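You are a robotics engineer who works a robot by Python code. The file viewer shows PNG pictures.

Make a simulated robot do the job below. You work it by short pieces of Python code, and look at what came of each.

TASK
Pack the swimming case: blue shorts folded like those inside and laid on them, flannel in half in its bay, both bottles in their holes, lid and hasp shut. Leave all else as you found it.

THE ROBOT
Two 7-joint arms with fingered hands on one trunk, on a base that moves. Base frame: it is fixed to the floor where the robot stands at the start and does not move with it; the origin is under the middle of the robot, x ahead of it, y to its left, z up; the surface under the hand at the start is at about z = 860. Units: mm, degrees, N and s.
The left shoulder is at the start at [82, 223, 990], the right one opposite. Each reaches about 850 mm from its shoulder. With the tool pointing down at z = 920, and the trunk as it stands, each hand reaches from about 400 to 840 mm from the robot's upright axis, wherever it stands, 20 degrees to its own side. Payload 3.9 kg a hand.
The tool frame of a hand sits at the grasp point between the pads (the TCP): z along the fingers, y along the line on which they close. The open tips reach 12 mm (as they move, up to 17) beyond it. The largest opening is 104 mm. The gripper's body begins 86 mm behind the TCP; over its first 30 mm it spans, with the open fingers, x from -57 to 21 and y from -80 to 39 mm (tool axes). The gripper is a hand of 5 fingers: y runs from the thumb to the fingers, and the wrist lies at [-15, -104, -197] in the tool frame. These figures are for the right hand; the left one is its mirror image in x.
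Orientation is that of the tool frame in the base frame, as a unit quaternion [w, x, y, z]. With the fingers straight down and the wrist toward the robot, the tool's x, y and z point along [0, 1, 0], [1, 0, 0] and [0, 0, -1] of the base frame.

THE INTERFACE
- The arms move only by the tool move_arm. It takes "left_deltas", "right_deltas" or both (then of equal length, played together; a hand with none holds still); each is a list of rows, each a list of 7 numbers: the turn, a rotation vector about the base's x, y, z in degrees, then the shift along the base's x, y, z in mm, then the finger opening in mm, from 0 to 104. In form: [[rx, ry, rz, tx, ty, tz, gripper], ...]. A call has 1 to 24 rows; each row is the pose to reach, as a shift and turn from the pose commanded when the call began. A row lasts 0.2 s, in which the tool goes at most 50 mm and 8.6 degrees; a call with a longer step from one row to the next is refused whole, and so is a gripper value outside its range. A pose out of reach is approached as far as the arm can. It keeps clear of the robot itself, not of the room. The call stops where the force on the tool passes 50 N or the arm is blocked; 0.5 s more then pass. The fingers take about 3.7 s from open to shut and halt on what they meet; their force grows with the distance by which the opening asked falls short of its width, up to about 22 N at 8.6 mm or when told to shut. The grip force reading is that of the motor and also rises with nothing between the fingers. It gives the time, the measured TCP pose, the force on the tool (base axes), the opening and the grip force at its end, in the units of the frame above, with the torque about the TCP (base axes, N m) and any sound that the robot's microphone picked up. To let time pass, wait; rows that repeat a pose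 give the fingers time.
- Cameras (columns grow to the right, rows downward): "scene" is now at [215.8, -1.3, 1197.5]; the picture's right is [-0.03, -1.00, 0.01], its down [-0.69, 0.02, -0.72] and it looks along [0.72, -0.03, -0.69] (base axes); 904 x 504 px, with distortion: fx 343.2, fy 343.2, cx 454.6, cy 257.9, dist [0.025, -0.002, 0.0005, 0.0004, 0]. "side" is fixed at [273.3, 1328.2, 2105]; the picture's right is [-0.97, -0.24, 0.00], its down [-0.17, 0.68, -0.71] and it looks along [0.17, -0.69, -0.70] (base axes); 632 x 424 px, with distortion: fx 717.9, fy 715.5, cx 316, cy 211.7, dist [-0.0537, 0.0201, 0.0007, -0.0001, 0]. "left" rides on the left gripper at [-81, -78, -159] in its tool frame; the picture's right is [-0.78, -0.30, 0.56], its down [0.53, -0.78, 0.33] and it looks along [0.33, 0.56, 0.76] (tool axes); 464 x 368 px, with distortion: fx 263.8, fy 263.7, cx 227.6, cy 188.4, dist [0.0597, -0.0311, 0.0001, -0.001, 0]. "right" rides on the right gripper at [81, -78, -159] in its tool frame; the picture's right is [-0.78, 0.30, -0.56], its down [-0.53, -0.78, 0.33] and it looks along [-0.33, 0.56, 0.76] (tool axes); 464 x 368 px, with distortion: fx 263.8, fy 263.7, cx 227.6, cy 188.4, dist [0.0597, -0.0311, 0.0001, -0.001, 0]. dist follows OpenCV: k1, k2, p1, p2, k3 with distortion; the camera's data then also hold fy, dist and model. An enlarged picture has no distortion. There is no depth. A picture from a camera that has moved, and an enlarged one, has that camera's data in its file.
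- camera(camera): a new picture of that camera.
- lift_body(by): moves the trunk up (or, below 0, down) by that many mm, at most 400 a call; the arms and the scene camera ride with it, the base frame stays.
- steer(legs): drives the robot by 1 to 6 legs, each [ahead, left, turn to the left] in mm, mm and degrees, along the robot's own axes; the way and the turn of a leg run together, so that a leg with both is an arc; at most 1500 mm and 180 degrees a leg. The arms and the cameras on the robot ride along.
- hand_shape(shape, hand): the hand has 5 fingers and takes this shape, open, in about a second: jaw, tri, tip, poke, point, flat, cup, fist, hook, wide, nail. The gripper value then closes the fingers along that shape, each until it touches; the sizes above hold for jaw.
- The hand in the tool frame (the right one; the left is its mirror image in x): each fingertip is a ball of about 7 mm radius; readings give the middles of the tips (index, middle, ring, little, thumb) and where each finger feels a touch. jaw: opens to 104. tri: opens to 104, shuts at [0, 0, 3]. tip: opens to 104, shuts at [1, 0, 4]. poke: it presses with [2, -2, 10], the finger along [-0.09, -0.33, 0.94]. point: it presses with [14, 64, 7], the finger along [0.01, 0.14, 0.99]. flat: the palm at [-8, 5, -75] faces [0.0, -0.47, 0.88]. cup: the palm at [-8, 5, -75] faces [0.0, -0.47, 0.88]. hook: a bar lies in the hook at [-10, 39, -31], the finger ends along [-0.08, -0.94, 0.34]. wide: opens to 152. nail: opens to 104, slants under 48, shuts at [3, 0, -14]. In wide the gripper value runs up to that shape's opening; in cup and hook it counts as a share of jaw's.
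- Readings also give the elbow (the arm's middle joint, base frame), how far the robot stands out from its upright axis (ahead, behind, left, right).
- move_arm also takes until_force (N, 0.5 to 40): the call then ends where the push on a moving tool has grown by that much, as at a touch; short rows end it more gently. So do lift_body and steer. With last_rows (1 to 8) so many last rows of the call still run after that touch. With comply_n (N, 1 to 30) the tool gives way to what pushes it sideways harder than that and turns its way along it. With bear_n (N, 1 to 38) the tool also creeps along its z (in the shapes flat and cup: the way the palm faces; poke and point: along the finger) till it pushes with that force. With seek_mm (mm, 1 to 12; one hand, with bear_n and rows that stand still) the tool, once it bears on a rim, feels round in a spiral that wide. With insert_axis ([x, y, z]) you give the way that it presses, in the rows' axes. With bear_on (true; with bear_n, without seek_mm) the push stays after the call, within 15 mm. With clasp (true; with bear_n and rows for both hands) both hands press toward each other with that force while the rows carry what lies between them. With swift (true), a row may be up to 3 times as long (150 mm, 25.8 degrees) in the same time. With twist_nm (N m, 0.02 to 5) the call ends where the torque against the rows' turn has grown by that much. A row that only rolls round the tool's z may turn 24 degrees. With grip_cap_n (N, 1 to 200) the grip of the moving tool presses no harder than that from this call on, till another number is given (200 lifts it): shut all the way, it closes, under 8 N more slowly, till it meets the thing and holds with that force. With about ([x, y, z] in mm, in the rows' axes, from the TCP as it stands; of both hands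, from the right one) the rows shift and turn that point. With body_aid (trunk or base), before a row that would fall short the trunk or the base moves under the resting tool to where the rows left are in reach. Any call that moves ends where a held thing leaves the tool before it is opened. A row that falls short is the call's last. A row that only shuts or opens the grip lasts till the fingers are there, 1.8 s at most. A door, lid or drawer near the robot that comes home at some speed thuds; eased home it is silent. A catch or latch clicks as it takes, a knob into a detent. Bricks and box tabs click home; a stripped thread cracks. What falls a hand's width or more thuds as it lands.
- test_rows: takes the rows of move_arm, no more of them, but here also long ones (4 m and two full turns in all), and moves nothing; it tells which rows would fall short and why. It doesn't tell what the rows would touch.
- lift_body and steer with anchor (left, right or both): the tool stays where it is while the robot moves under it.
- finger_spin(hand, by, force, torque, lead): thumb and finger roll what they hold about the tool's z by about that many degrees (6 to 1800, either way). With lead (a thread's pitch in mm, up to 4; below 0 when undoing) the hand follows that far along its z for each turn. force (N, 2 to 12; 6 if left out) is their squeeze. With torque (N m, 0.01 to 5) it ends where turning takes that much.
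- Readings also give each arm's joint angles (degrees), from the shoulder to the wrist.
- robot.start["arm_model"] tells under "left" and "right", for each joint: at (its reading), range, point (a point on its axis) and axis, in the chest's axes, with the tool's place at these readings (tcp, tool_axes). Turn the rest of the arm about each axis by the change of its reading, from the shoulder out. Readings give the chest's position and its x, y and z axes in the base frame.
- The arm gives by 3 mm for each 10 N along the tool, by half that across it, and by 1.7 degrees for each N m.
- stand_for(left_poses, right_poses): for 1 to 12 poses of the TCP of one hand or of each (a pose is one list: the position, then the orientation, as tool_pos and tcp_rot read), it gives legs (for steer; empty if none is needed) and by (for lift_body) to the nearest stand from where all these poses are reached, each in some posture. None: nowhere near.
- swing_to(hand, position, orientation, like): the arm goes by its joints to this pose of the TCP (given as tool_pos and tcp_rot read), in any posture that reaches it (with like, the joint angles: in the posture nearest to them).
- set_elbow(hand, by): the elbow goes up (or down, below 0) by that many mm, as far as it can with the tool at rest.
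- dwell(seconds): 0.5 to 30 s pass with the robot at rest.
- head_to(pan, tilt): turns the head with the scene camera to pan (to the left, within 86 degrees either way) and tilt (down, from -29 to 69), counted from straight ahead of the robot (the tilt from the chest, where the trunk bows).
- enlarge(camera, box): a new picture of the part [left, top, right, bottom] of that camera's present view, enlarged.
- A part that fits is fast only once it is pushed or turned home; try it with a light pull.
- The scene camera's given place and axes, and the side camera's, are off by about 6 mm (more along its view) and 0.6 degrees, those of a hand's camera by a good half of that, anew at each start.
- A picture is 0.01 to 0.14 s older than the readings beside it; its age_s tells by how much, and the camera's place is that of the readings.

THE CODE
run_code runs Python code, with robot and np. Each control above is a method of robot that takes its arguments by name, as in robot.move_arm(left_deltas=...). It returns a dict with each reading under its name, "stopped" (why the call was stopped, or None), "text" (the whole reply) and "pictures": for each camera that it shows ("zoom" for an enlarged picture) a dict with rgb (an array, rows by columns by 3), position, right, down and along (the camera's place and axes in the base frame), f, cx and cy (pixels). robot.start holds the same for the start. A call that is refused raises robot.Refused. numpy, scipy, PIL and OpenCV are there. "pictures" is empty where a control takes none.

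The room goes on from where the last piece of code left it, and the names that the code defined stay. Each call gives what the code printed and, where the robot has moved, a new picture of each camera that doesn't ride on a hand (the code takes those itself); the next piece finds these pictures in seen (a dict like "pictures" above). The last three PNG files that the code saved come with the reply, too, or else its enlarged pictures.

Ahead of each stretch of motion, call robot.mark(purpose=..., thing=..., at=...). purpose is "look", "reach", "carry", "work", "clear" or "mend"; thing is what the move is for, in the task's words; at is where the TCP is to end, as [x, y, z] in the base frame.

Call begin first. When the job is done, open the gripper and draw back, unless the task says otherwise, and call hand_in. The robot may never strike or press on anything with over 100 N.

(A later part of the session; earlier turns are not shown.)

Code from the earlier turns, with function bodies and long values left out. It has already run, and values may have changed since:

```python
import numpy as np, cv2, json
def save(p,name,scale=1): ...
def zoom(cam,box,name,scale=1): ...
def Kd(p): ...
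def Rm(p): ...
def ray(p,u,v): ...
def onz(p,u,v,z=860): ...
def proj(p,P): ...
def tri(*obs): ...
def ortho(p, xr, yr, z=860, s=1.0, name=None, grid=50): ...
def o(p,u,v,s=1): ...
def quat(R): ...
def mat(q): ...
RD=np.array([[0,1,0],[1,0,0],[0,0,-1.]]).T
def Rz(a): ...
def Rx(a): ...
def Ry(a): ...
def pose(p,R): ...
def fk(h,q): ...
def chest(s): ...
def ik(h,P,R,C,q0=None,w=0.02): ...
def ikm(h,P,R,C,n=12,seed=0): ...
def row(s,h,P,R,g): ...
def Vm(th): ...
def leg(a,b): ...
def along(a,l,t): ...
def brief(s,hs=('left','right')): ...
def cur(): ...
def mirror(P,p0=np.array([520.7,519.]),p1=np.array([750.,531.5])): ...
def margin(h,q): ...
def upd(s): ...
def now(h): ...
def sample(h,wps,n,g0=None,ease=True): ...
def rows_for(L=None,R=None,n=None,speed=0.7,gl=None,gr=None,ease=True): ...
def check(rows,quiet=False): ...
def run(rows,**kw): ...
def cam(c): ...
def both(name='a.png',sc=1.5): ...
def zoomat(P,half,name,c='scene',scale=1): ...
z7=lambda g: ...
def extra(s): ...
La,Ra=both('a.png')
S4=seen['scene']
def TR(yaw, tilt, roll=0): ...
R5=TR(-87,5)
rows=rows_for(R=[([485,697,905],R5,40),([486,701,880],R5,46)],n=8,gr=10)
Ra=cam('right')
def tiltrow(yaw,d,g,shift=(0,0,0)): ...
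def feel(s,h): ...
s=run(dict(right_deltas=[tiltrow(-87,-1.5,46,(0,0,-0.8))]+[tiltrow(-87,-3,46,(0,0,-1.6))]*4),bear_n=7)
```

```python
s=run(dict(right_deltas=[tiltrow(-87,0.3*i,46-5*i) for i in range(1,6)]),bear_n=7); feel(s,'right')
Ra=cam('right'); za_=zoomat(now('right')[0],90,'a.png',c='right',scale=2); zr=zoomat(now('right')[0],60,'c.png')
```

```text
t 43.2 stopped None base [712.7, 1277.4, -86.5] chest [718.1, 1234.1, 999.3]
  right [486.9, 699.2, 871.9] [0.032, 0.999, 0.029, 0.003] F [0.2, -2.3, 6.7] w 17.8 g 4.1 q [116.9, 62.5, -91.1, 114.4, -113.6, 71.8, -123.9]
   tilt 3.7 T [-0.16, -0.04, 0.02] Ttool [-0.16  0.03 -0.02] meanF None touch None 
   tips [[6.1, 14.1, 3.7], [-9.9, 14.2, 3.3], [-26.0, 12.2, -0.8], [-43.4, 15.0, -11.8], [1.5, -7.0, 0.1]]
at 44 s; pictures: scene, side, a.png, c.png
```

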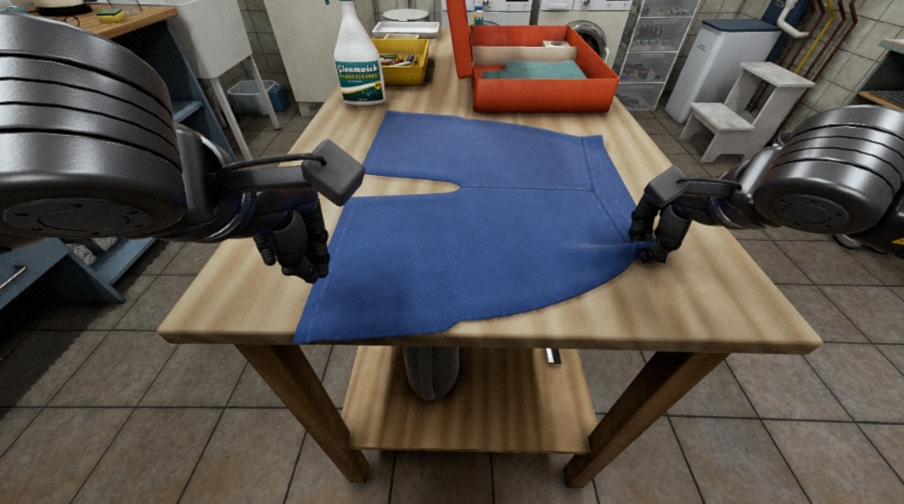

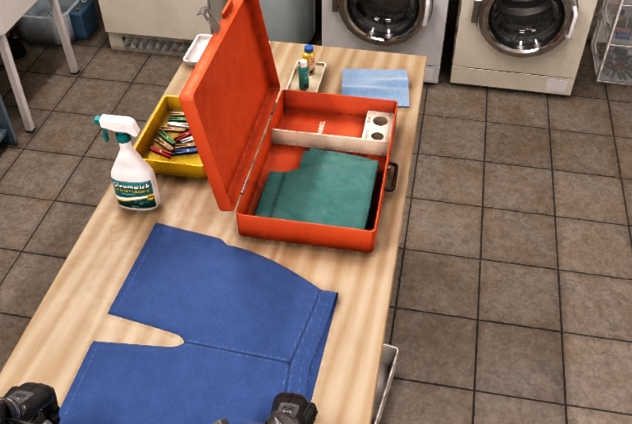

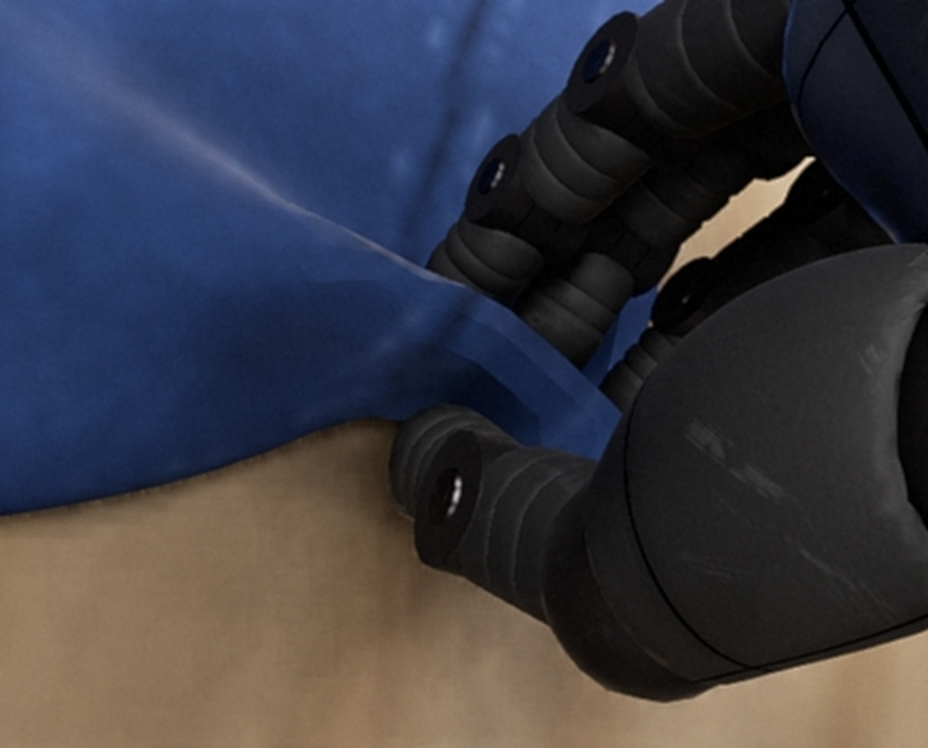

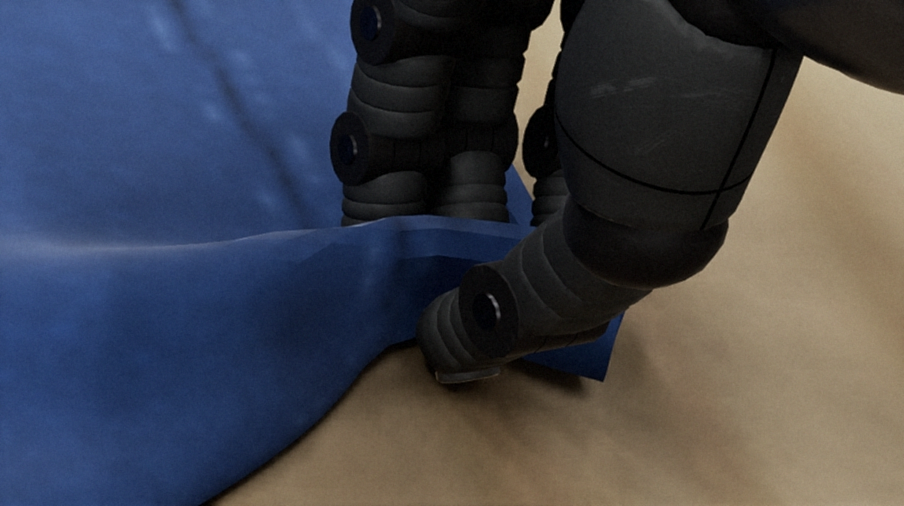

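```python
s=run(dict(right_deltas=[tiltrow(-87,2,12),tiltrow(-87,4,6),tiltrow(-87,4,0),tiltrow(-87,4,0)]),bear_n=4); feel(s,'right')
za_=zoomat(now('right')[0],90,'a.png',c='right',scale=2); zr=zoomat(now('right')[0],60,'c.png')
La=cam('left'); ortho(La,(800,980),(760,920),864,4,'b.png',grid=20); None
```

```text
t 45.0 stopped None base [712.7, 1277.5, -86.5] chest [718.1, 1234.0, 999.2]
  right [487.0, 699.9, 871.9] [0.066, 0.997, 0.027, 0.003] F [-0.2, -1.2, 4.7] w 7.8 g 22.0 q [116.1, 64.1, -91.1, 117.7, -118.6, 70.3, -120.9]
   tilt 7.6 T [-0.08, -0.04, 0.06] Ttool [-0.08  0.04 -0.05] meanF [0.2, -1.01, 4.27] touch None 
   tips [[5.3, 11.8, 4.4], [-11.3, 10.9, 3.8], [-27.4, 6.5, -0.3], [-43.2, 9.6, -11.8], [-0.6, -5.2, 0.5]]
at 46 s; pictures: scene, side, a.png, c.png, b.png
```

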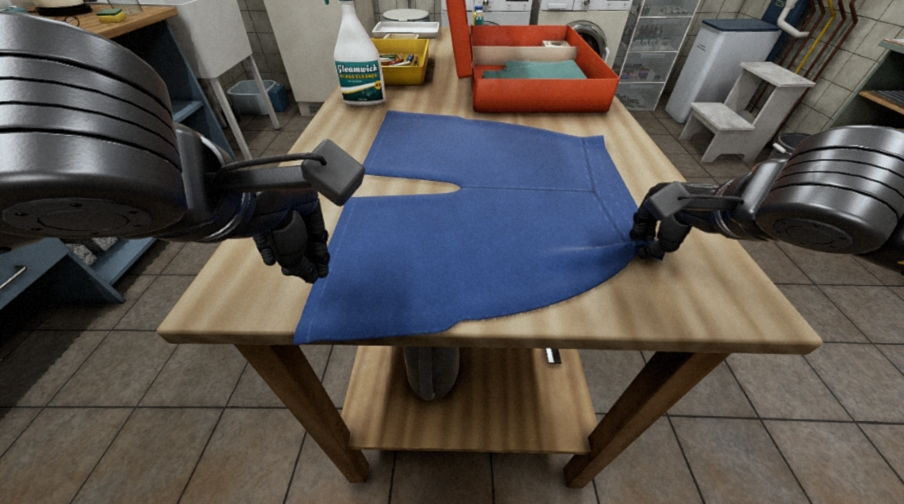

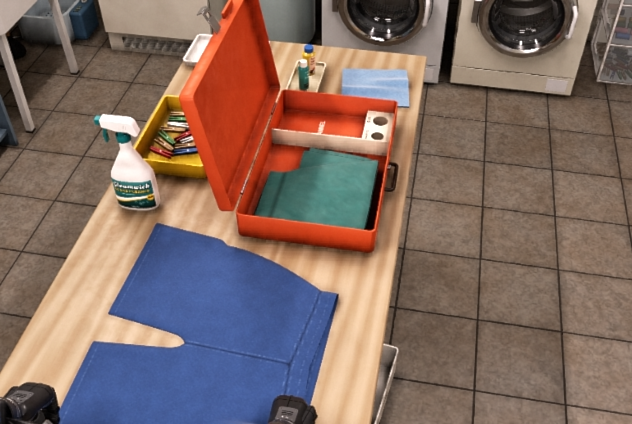

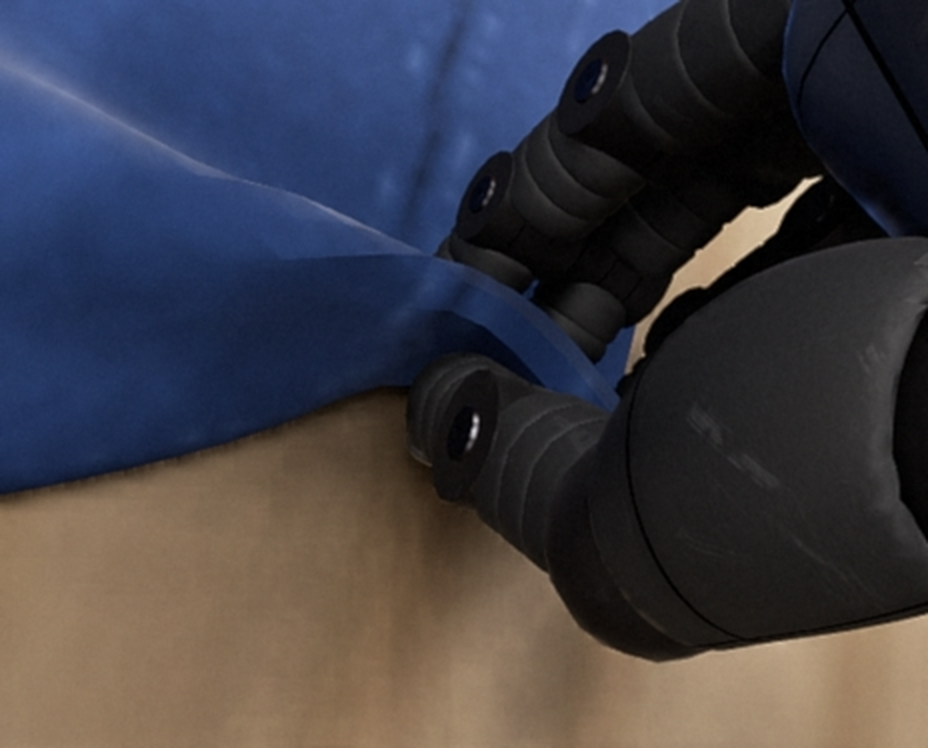

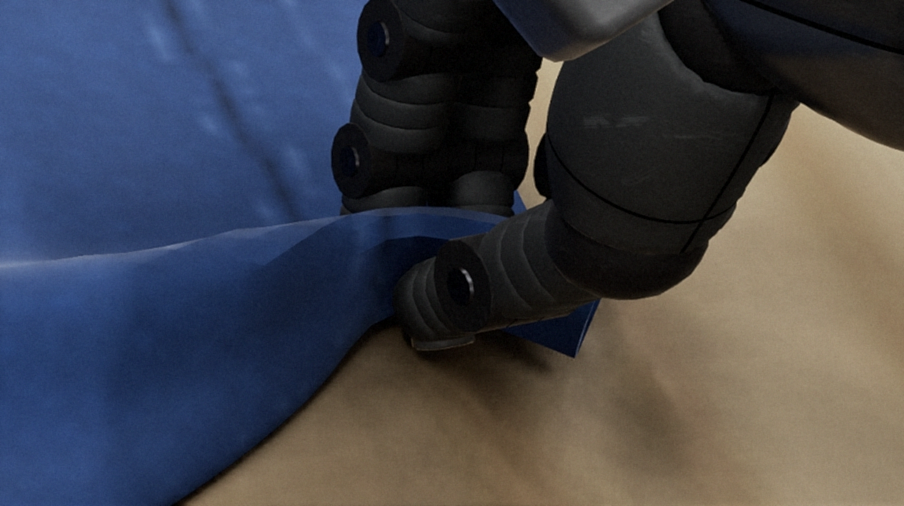

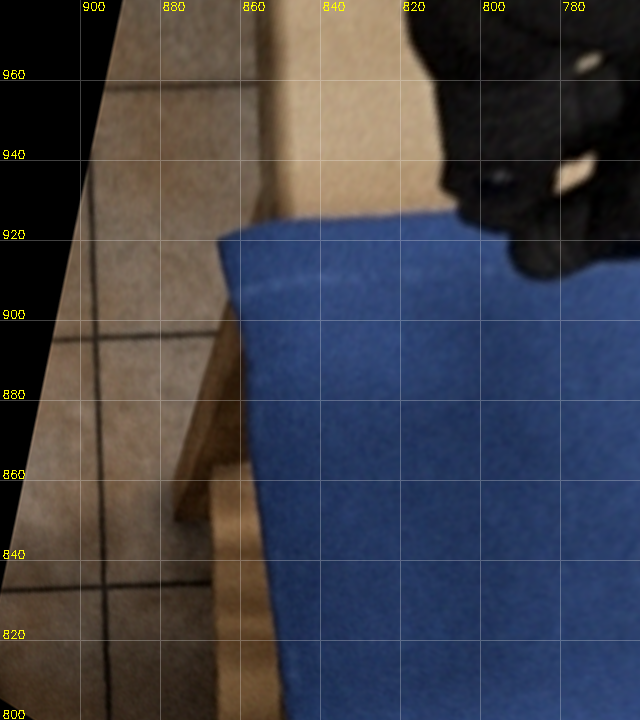

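```python
for yaw,tilt in ((-85,10),(-80,12),(-75,12),(-75,15),(-70,15)):
    Rl=TR(yaw,tilt)
    rows=rows_for(L=[([888,838,905],Rl,40),([888,848,872],Rl,52)],n=8,gl=10)
    print(yaw,tilt,robot.test_rows(**rows)['text'].split('\n')[0], ik('left',np.array([888,848,872.]),Rl,chest(s),s['left_joint angles'],w=0.01)[0].round())
```

```text
-85 10 every row is in reach [121.  50. -91. 142.  59. -92.  93.]
-80 12 every row is in reach [125.  46. -96. 142.  59. -95. 101.]
-75 12 every row is in reach [ 120.   43.  -91.  142.   58. -103.  105.]
-75 15 left hand would fall short: row 8 (row 8: joint 4 at its end (1 is at the shoulder); short by 4.0 mm and 0.0 degrees; the last pose is in reach with the trunk moved by 50.0 mm; with body_aid the robot looks for a place from which the rows are in reach) [ 128.   41. -100.  142.   59.  -99.  110.]
-70 15 every row is in reach [ 122.   39.  -94.  142.   58. -108.  113.]
at 46 s; pictures: scene, side
```

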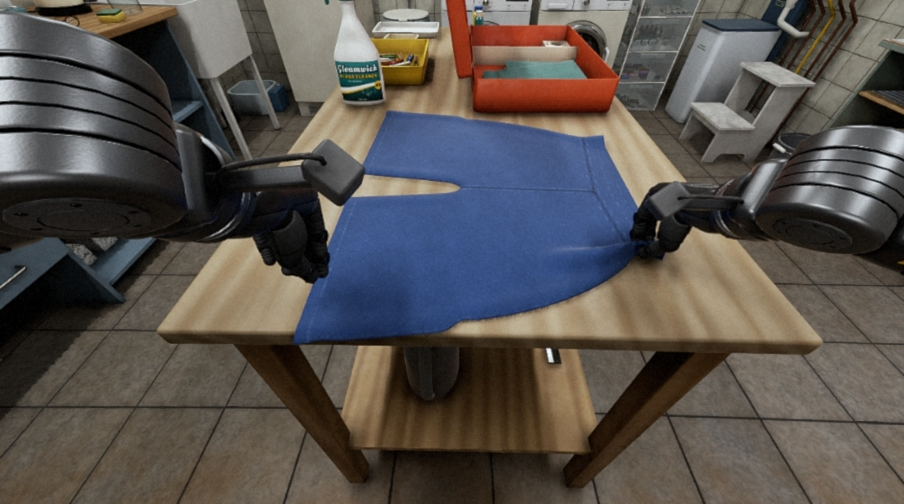

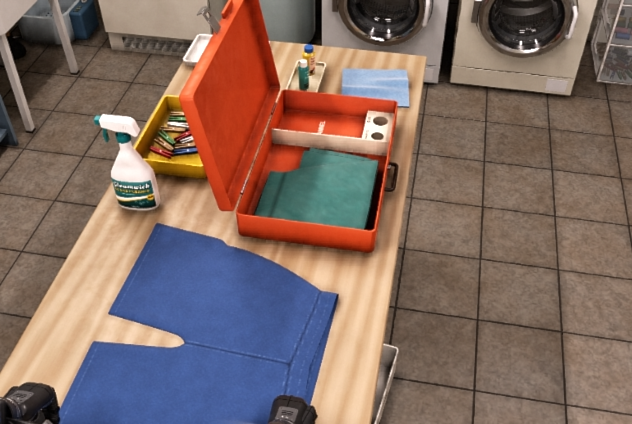

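```python
robot.mark(purpose='mend',thing='blue shorts',at=[888,849,870])
Rl=TR(-78,12)
rows=rows_for(L=[([888,842,905],Rl,44),([888,849,874],Rl,50)],n=9,gl=12)
if check(rows,True):
    s=run(rows)
    s=run(dict(left_deltas=[[0,0,0,0,0,-4,50]]*5),bear_n=3); feel(s,'left')
za_=zoomat(now('left')[0],110,'a.png',c='left',scale=2); zr=zoomat(now('left')[0],60,'c.png')
```

```text
t 48.0 stopped None base [712.7, 1277.5, -86.5] chest [717.9, 1234.7, 1000.6]
  left [887.6, 849.1, 874.8] [0.103, 0.989, 0.104, 0.012] F [0.6, 0.4, -0.4] w 48.8 g 0.0 q [114.4, 45.1, -85.0, 143.7, 55.9, -104.2, 100.6]
t 49.4 stopped None base [712.7, 1277.5, -86.5] chest [717.9, 1235.1, 1000.7]
  left [888.1, 848.0, 866.3] [0.105, 0.989, 0.104, 0.011] F [1.1, 1.0, 4.2] w 49.2 g 0.1 q [113.1, 45.2, -86.1, 144.0, 53.6, -103.9, 101.0]
   tilt 12.1 T [-0.17, 0.0, -0.03] Ttool [-0.17 -0.04  0.02] meanF [0.57, 0.68, 1.18] touch None 
   tips [[-5.9, 32.4, 3.7], [11.0, 32.2, 3.8], [26.4, 32.5, 0.7], [42.7, 35.2, -12.1], [0.1, -33.4, 3.0]]
at 49 s; pictures: scene, side, a.png, c.png
```

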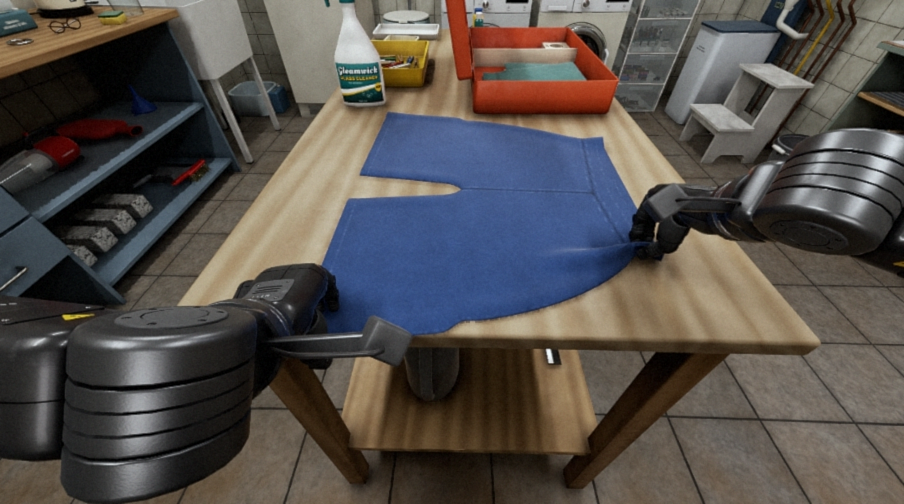

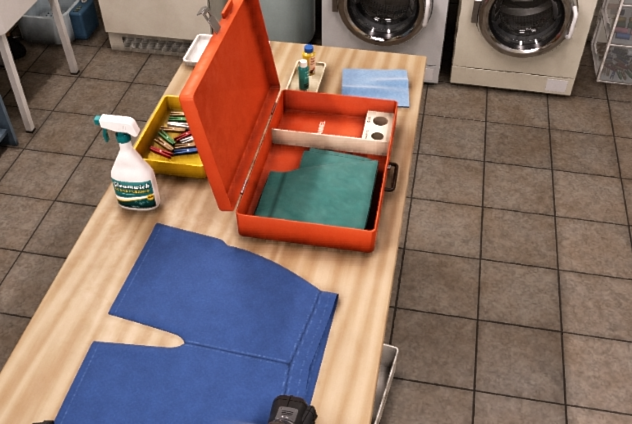

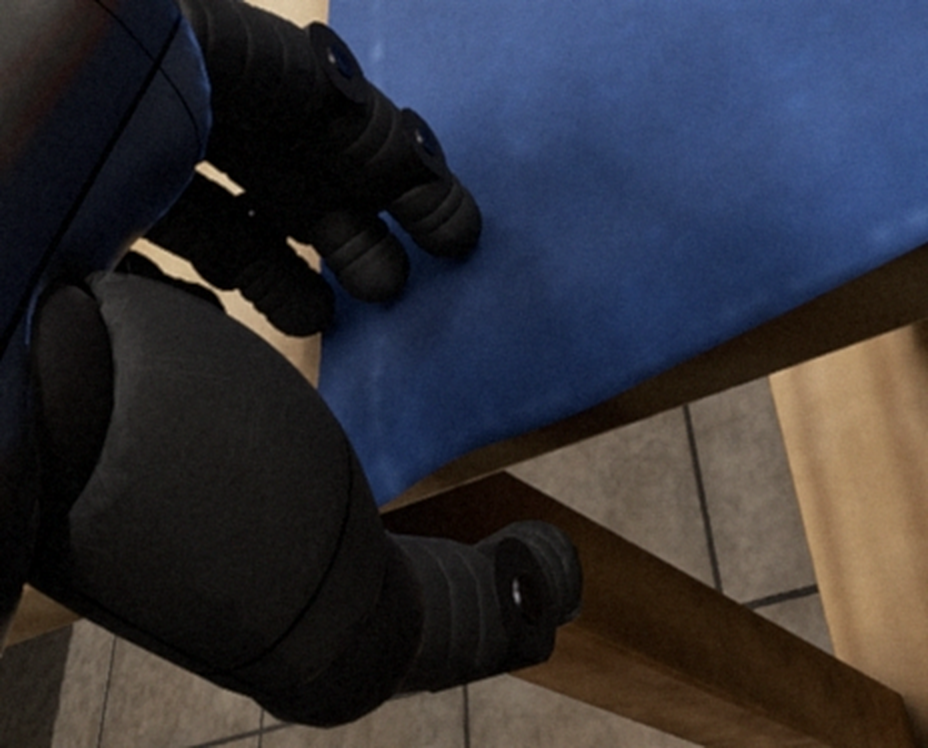

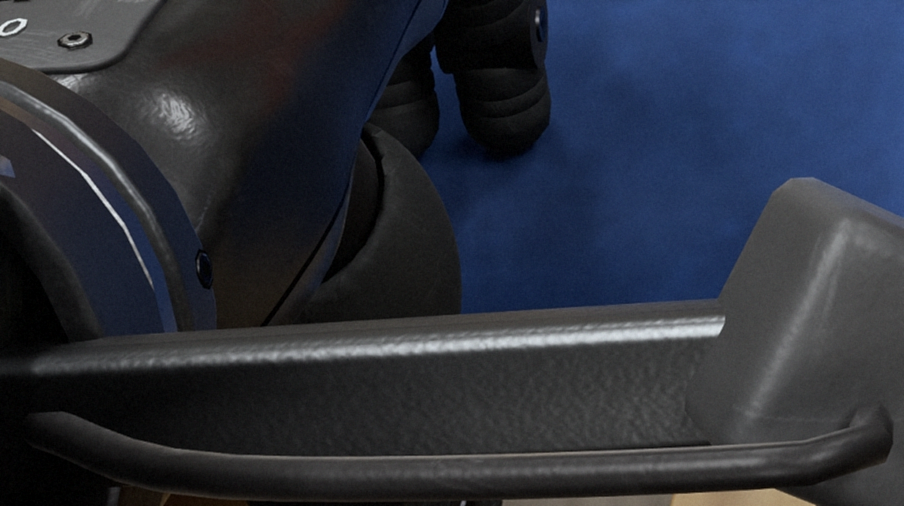

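```python
s=run(dict(left_deltas=[[0,0,0,0,0,0.45*i,50-5*i] for i in range(1,11)]+[[0,0,0,0,0,4.5,0]]),bear_n=3); feel(s,'left')
za_=zoomat(now('left')[0],110,'a.png',c='left',scale=2)
```

```text
t 53.1 stopped None base [712.7, 1277.5, -86.5] chest [717.7, 1235.0, 1000.6]
  left [887.7, 847.3, 870.8] [0.106, 0.989, 0.103, 0.011] F [-0.3, -1.1, 5.2] w 11.5 g 21.3 q [113.5, 45.2, -85.5, 143.7, 54.4, -103.9, 100.6]
   tilt 12.2 T [-0.13, 0.04, -0.06] Ttool [-0.12 -0.08  0.04] meanF None touch None 
   tips [[-5.7, 14.3, 4.2], [11.0, 14.4, 2.8], [26.6, 10.8, 0.0], [42.9, 12.2, -12.8], [-1.0, 0.1, -1.4]]
at 53 s; pictures: scene, side, a.png
```

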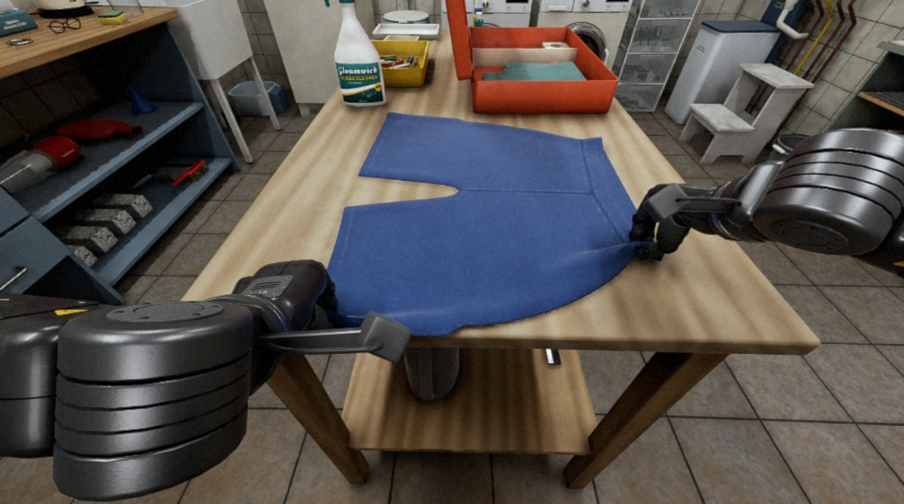

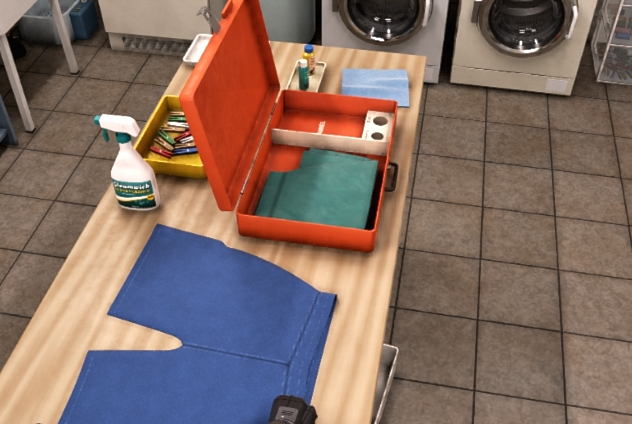

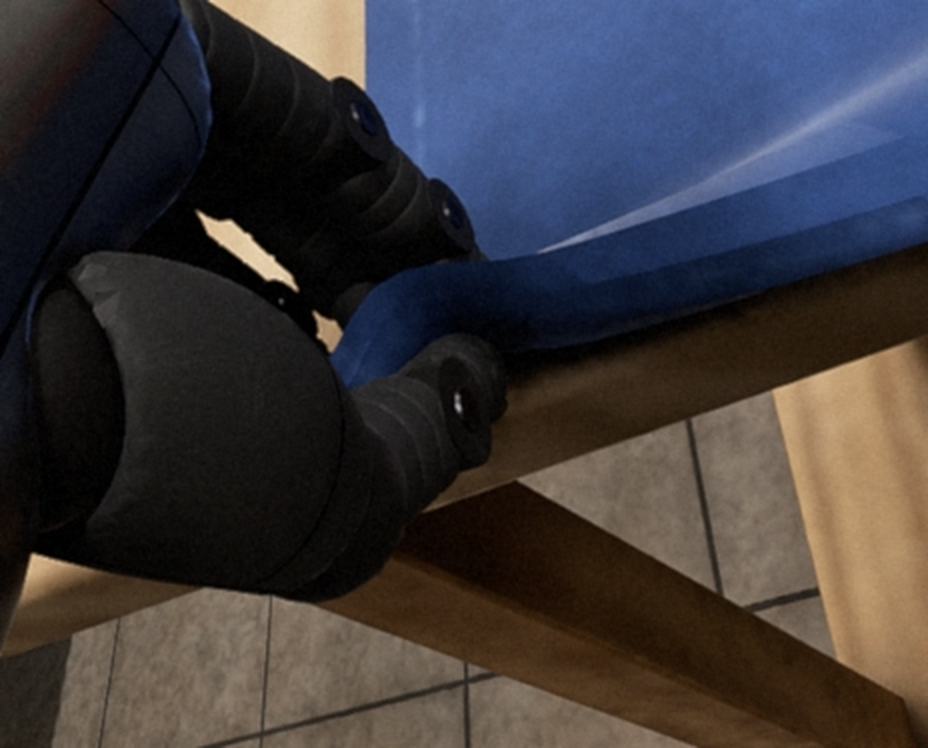

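```python
S5=seen['scene']; D5=seen['side']
ortho(D5,(400,1020),(150,900),863,1.4,'a.png'); ortho(S5,(400,1020),(150,900),863,1.4,'b.png'); None
```

```text
at 53 s; pictures: a.png, b.png
```

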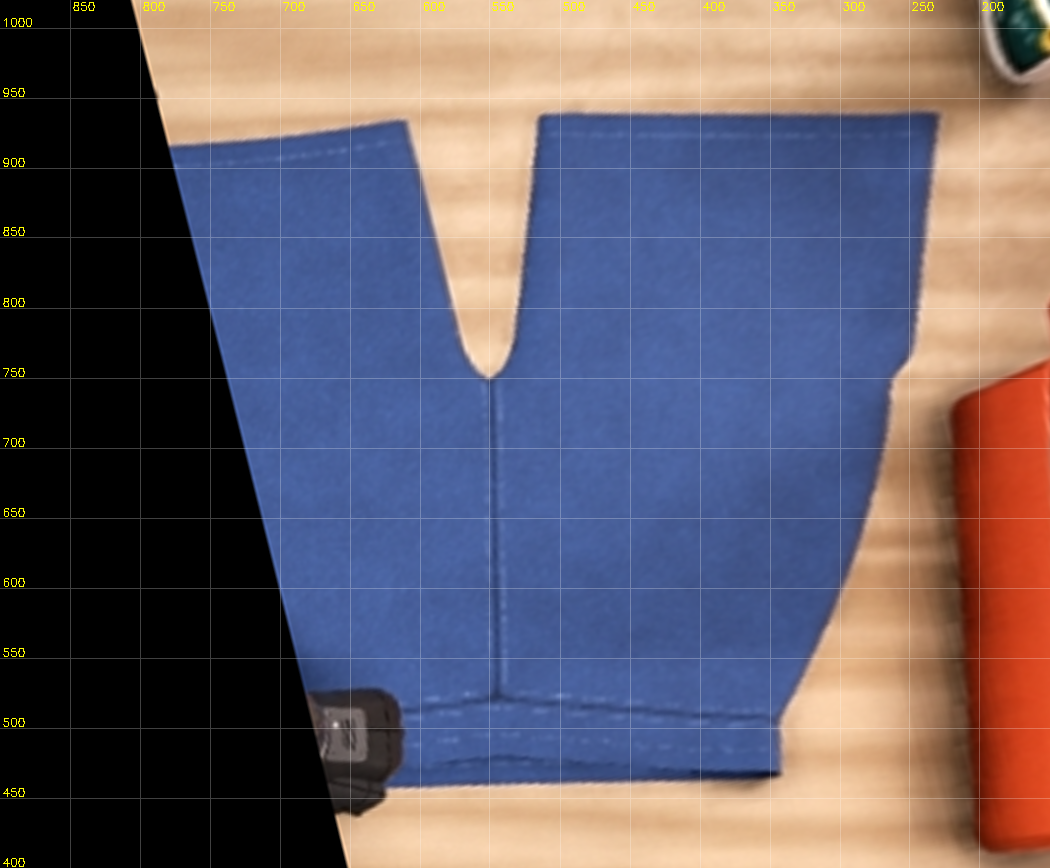

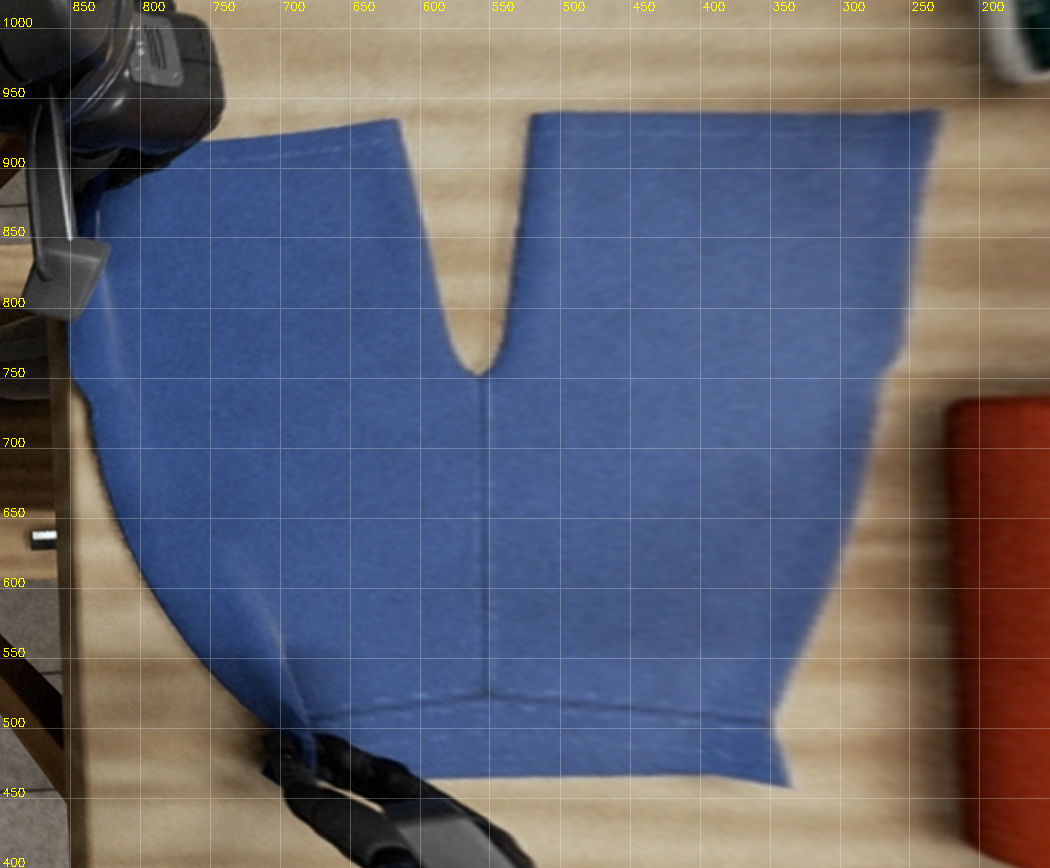

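```python
robot.mark(purpose='work',thing='blue shorts',at=[903,285,882])
Lw=[([889,838,915],TR(-80,9),0),([891,795,1010],TR(-84,3),0),([893,730,1080],TR(-87,-3),0),([895,658,1115],TR(-88,-8),0)]
Rw=[([487,697,895],TR(-87,6),0),([488,685,935],TR(-87,2),0),([489,668,965],TR(-88,-3),0),([490,647,985],TR(-88,-8),0)]
rows=rows_for(L=Lw,R=Rw,n=14,gl=0,gr=0)
pl,pr=now('left')[0],now('right')[0]
print([round(np.linalg.norm(pl+a[3:6]-pr-b[3:6])) for a,b in zip(np.array(rows['left_deltas']),np.array(rows['right_deltas']))])
if check(rows,True): s=run(rows)
La,Ra=both('a.png')
```

```text
[427, 427, 426, 426, 425, 425, 425, 425, 425, 425, 425, 425, 425, 425]
t 56.7 stopped None base [712.7, 1277.5, -86.5] chest [717.7, 1232.6, 999.3]
  left [895.1, 658.1, 1113.0] [-0.072, 0.997, 0.019, 0.001] F [-0.6, -0.5, -1.4] w 5.2 g 21.6 q [133.0, 18.1, -73.3, 53.2, 79.9, -102.7, 32.7]
  right [489.4, 647.8, 981.4] [-0.072, 0.997, 0.017, -0.002] F [0.7, 0.0, 0.0] w 5.5 g 21.7 q [125.9, 45.1, -85.5, 82.0, -95.8, 88.9, -142.0]
at 58 s; pictures: scene, side, a.png
```

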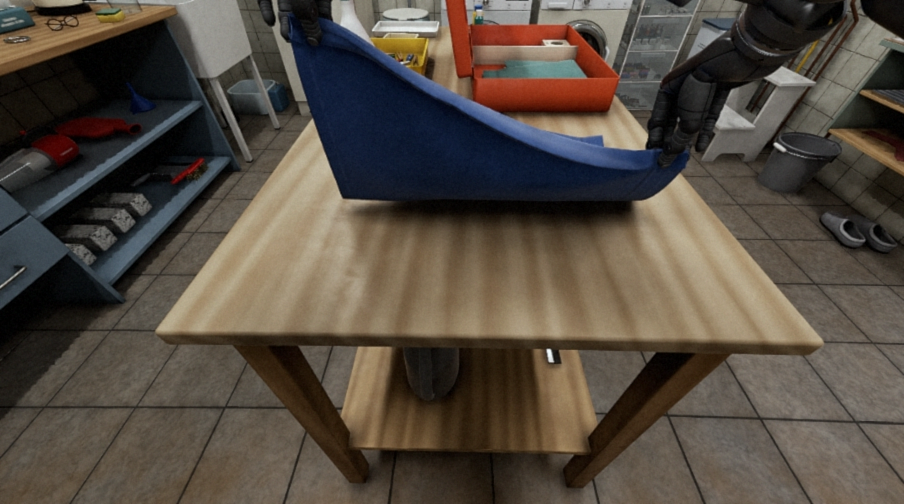

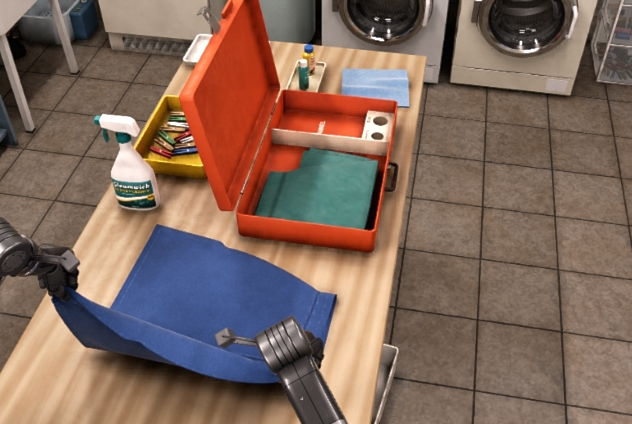

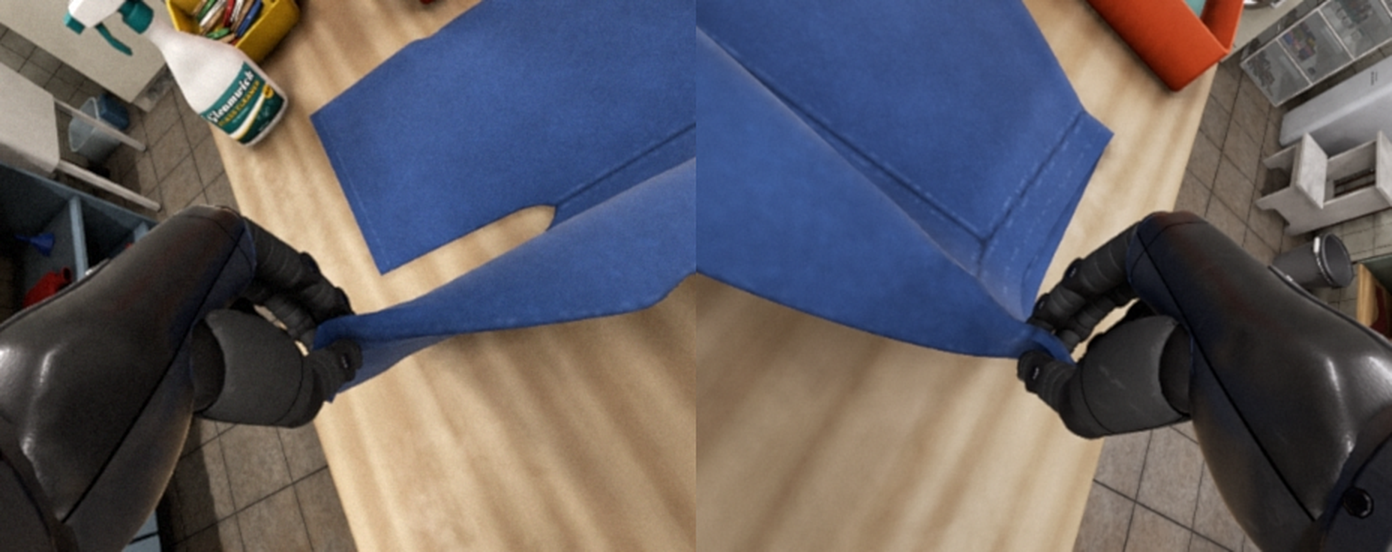

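```python
s=upd(robot.steer(legs=[[198,-6,0]])); brief(s)
La,Ra=both('a.png')
ortho(cam('side'),(400,1020),(150,900),863,1.2,'b.png'); None
```

```text
t 60.7 stopped None base [720.7, 1080.7, -86.3] chest [723.3, 1036.0, 999.4]
  left [900.2, 461.9, 1113.3] [-0.072, 0.997, 0.019, 0.001] F [-0.9, -0.1, -1.3] w 3.7 g 21.9 q [133.0, 18.1, -73.3, 53.4, 79.9, -102.7, 32.8]
  right [494.6, 451.2, 981.7] [-0.072, 0.997, 0.017, -0.002] F [0.6, 0.0, 0.1] w 5.5 g 22.0 q [125.9, 45.1, -85.5, 82.0, -95.8, 88.9, -142.1]
at 61 s; pictures: scene, side, a.png, b.png
```

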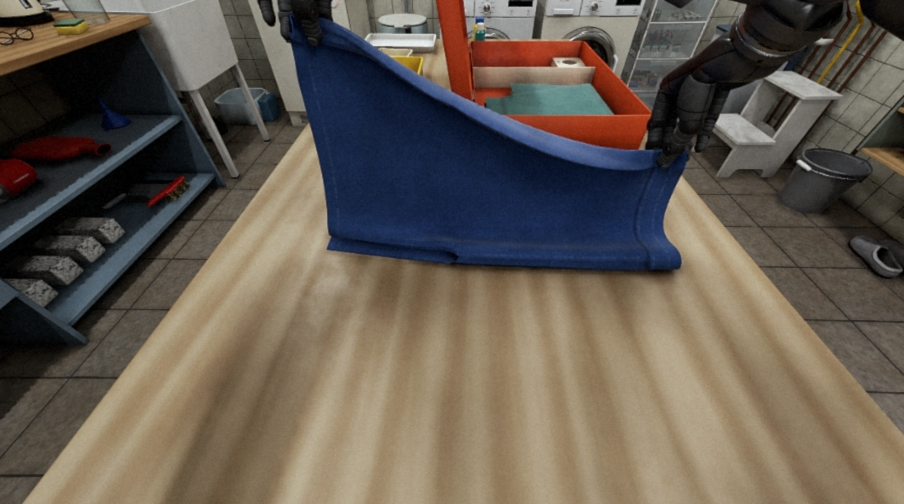

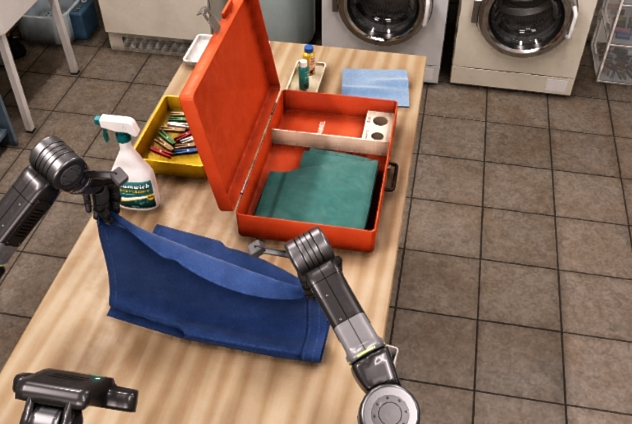

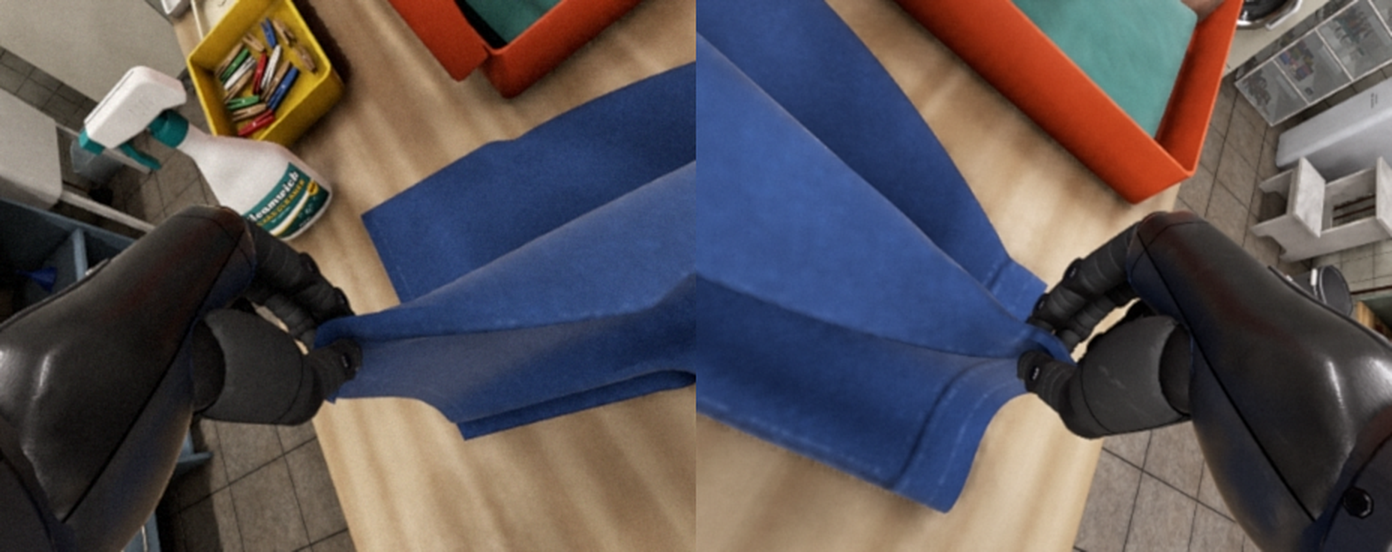

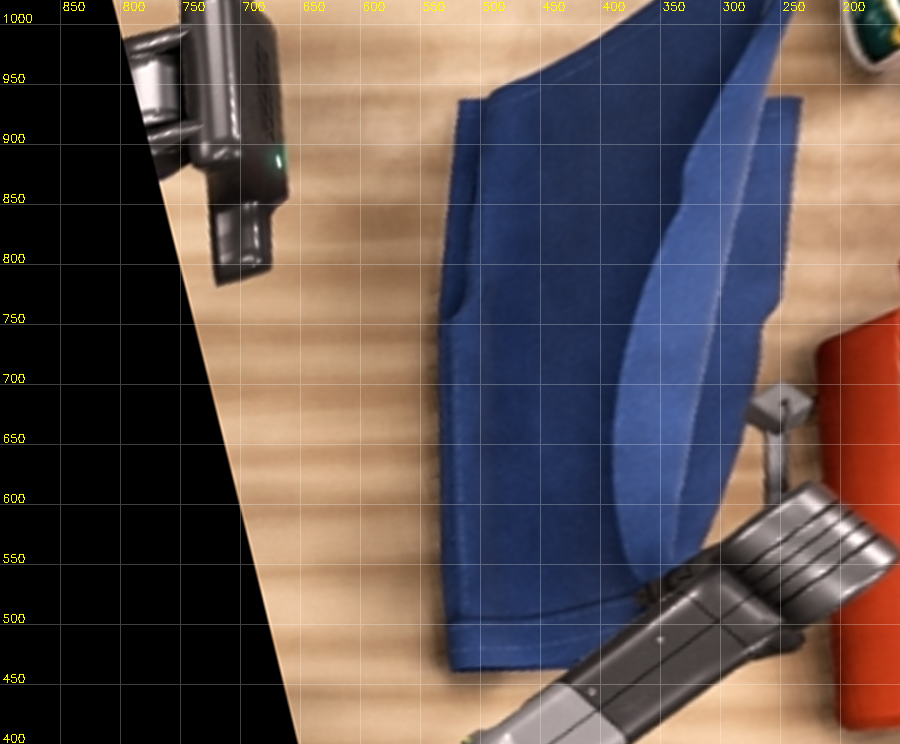

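```python
Lw=[([901,400,1060],TR(-88,-10),0),([902,340,980],TR(-88,-10),0),([903,303,915],TR(-88,-7),0),([903,290,886],TR(-88,-4),0)]
Rw=[([494,438,966],TR(-88,-14),0),([494,421,940],TR(-88,-20),0),([494,406,905],TR(-88,-26),0),([494,400,886],TR(-88,-30),0)]
rows=rows_for(L=Lw,R=Rw,n=12,gl=0,gr=0)
pl,pr=now('left')[0],now('right')[0]
print([round(np.linalg.norm(pl+a[3:6]-pr-b[3:6])) for a,b in zip(np.array(rows['left_deltas']),np.array(rows['right_deltas']))])
if check(rows,True):
    s=run(rows); La,Ra=both('a.png'); ortho(cam('side'),(400,1020),(150,700),868,1.4,'b.png')
```

```text
[425, 423, 421, 420, 418, 418, 418, 419, 420, 421, 423, 424]
TEST: left hand would fall short: row 7, 8, 9, 10, 11, 12 (row 7: the arm is stretched; short by 11.0 mm and 0.0 degrees; the last pose is in reach with the trunk moved by -50.0 mm; with body_aid the robot looks for a place from which the rows are in reach)
left fingertips at the last pose, as now bent (base frame): [[898.0, 276.0, 880.0], [915.0, 282.0, 882.0], [931.0, 285.0, 885.0], [946.0, 284.0, 897.0], [902.0, 290.0, 886.0]]
right fingertips at the last pose, as now bent (base frame): [[500.0, 393.0, 877.0], [484.0, 393.0, 879.0], [468.0, 395.0, 882.0], [452.0, 387.0, 893.0], [495.0, 405.0, 887.0]]
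at 61 s; pictures: scene, side
```

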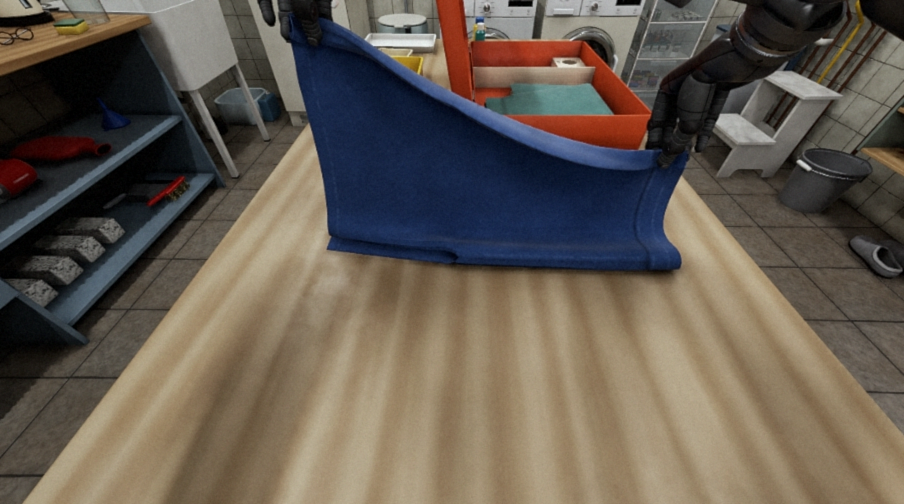

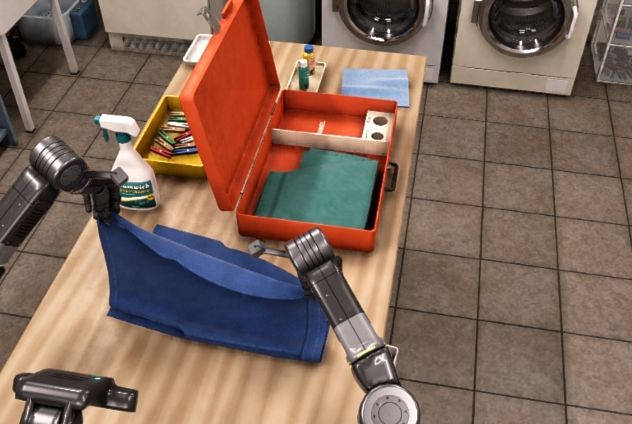

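```python
Lw=[([901,400,1060],TR(-88,-6),0),([902,340,980],TR(-88,-2),0),([903,303,915],TR(-88,1),0),([903,290,886],TR(-88,2),0)]
rows=rows_for(L=Lw,R=Rw,n=12,gl=0,gr=0)
if check(rows,True):
    s=run(rows); La,Ra=both('a.png'); ortho(cam('side'),(400,1020),(150,700),868,1.4,'b.png')
```

```text
t 64.3 stopped None base [720.7, 1080.8, -86.3] chest [723.3, 1035.0, 999.8]
  left [902.6, 288.9, 885.8] [0.017, 1.0, 0.015, 0.003] F [-0.6, 0.4, 0.2] w 3.7 g 21.9 q [110.1, 8.3, -78.2, 31.8, 67.1, -64.9, 23.4]
  right [493.9, 399.5, 886.1] [-0.26, 0.966, 0.018, -0.002] F [1.1, -0.2, 0.8] w 4.1 g 22.2 q [115.9, 25.2, -88.8, 40.5, -89.8, 94.8, -163.1]
at 64 s; pictures: scene, side, a.png, b.png
```

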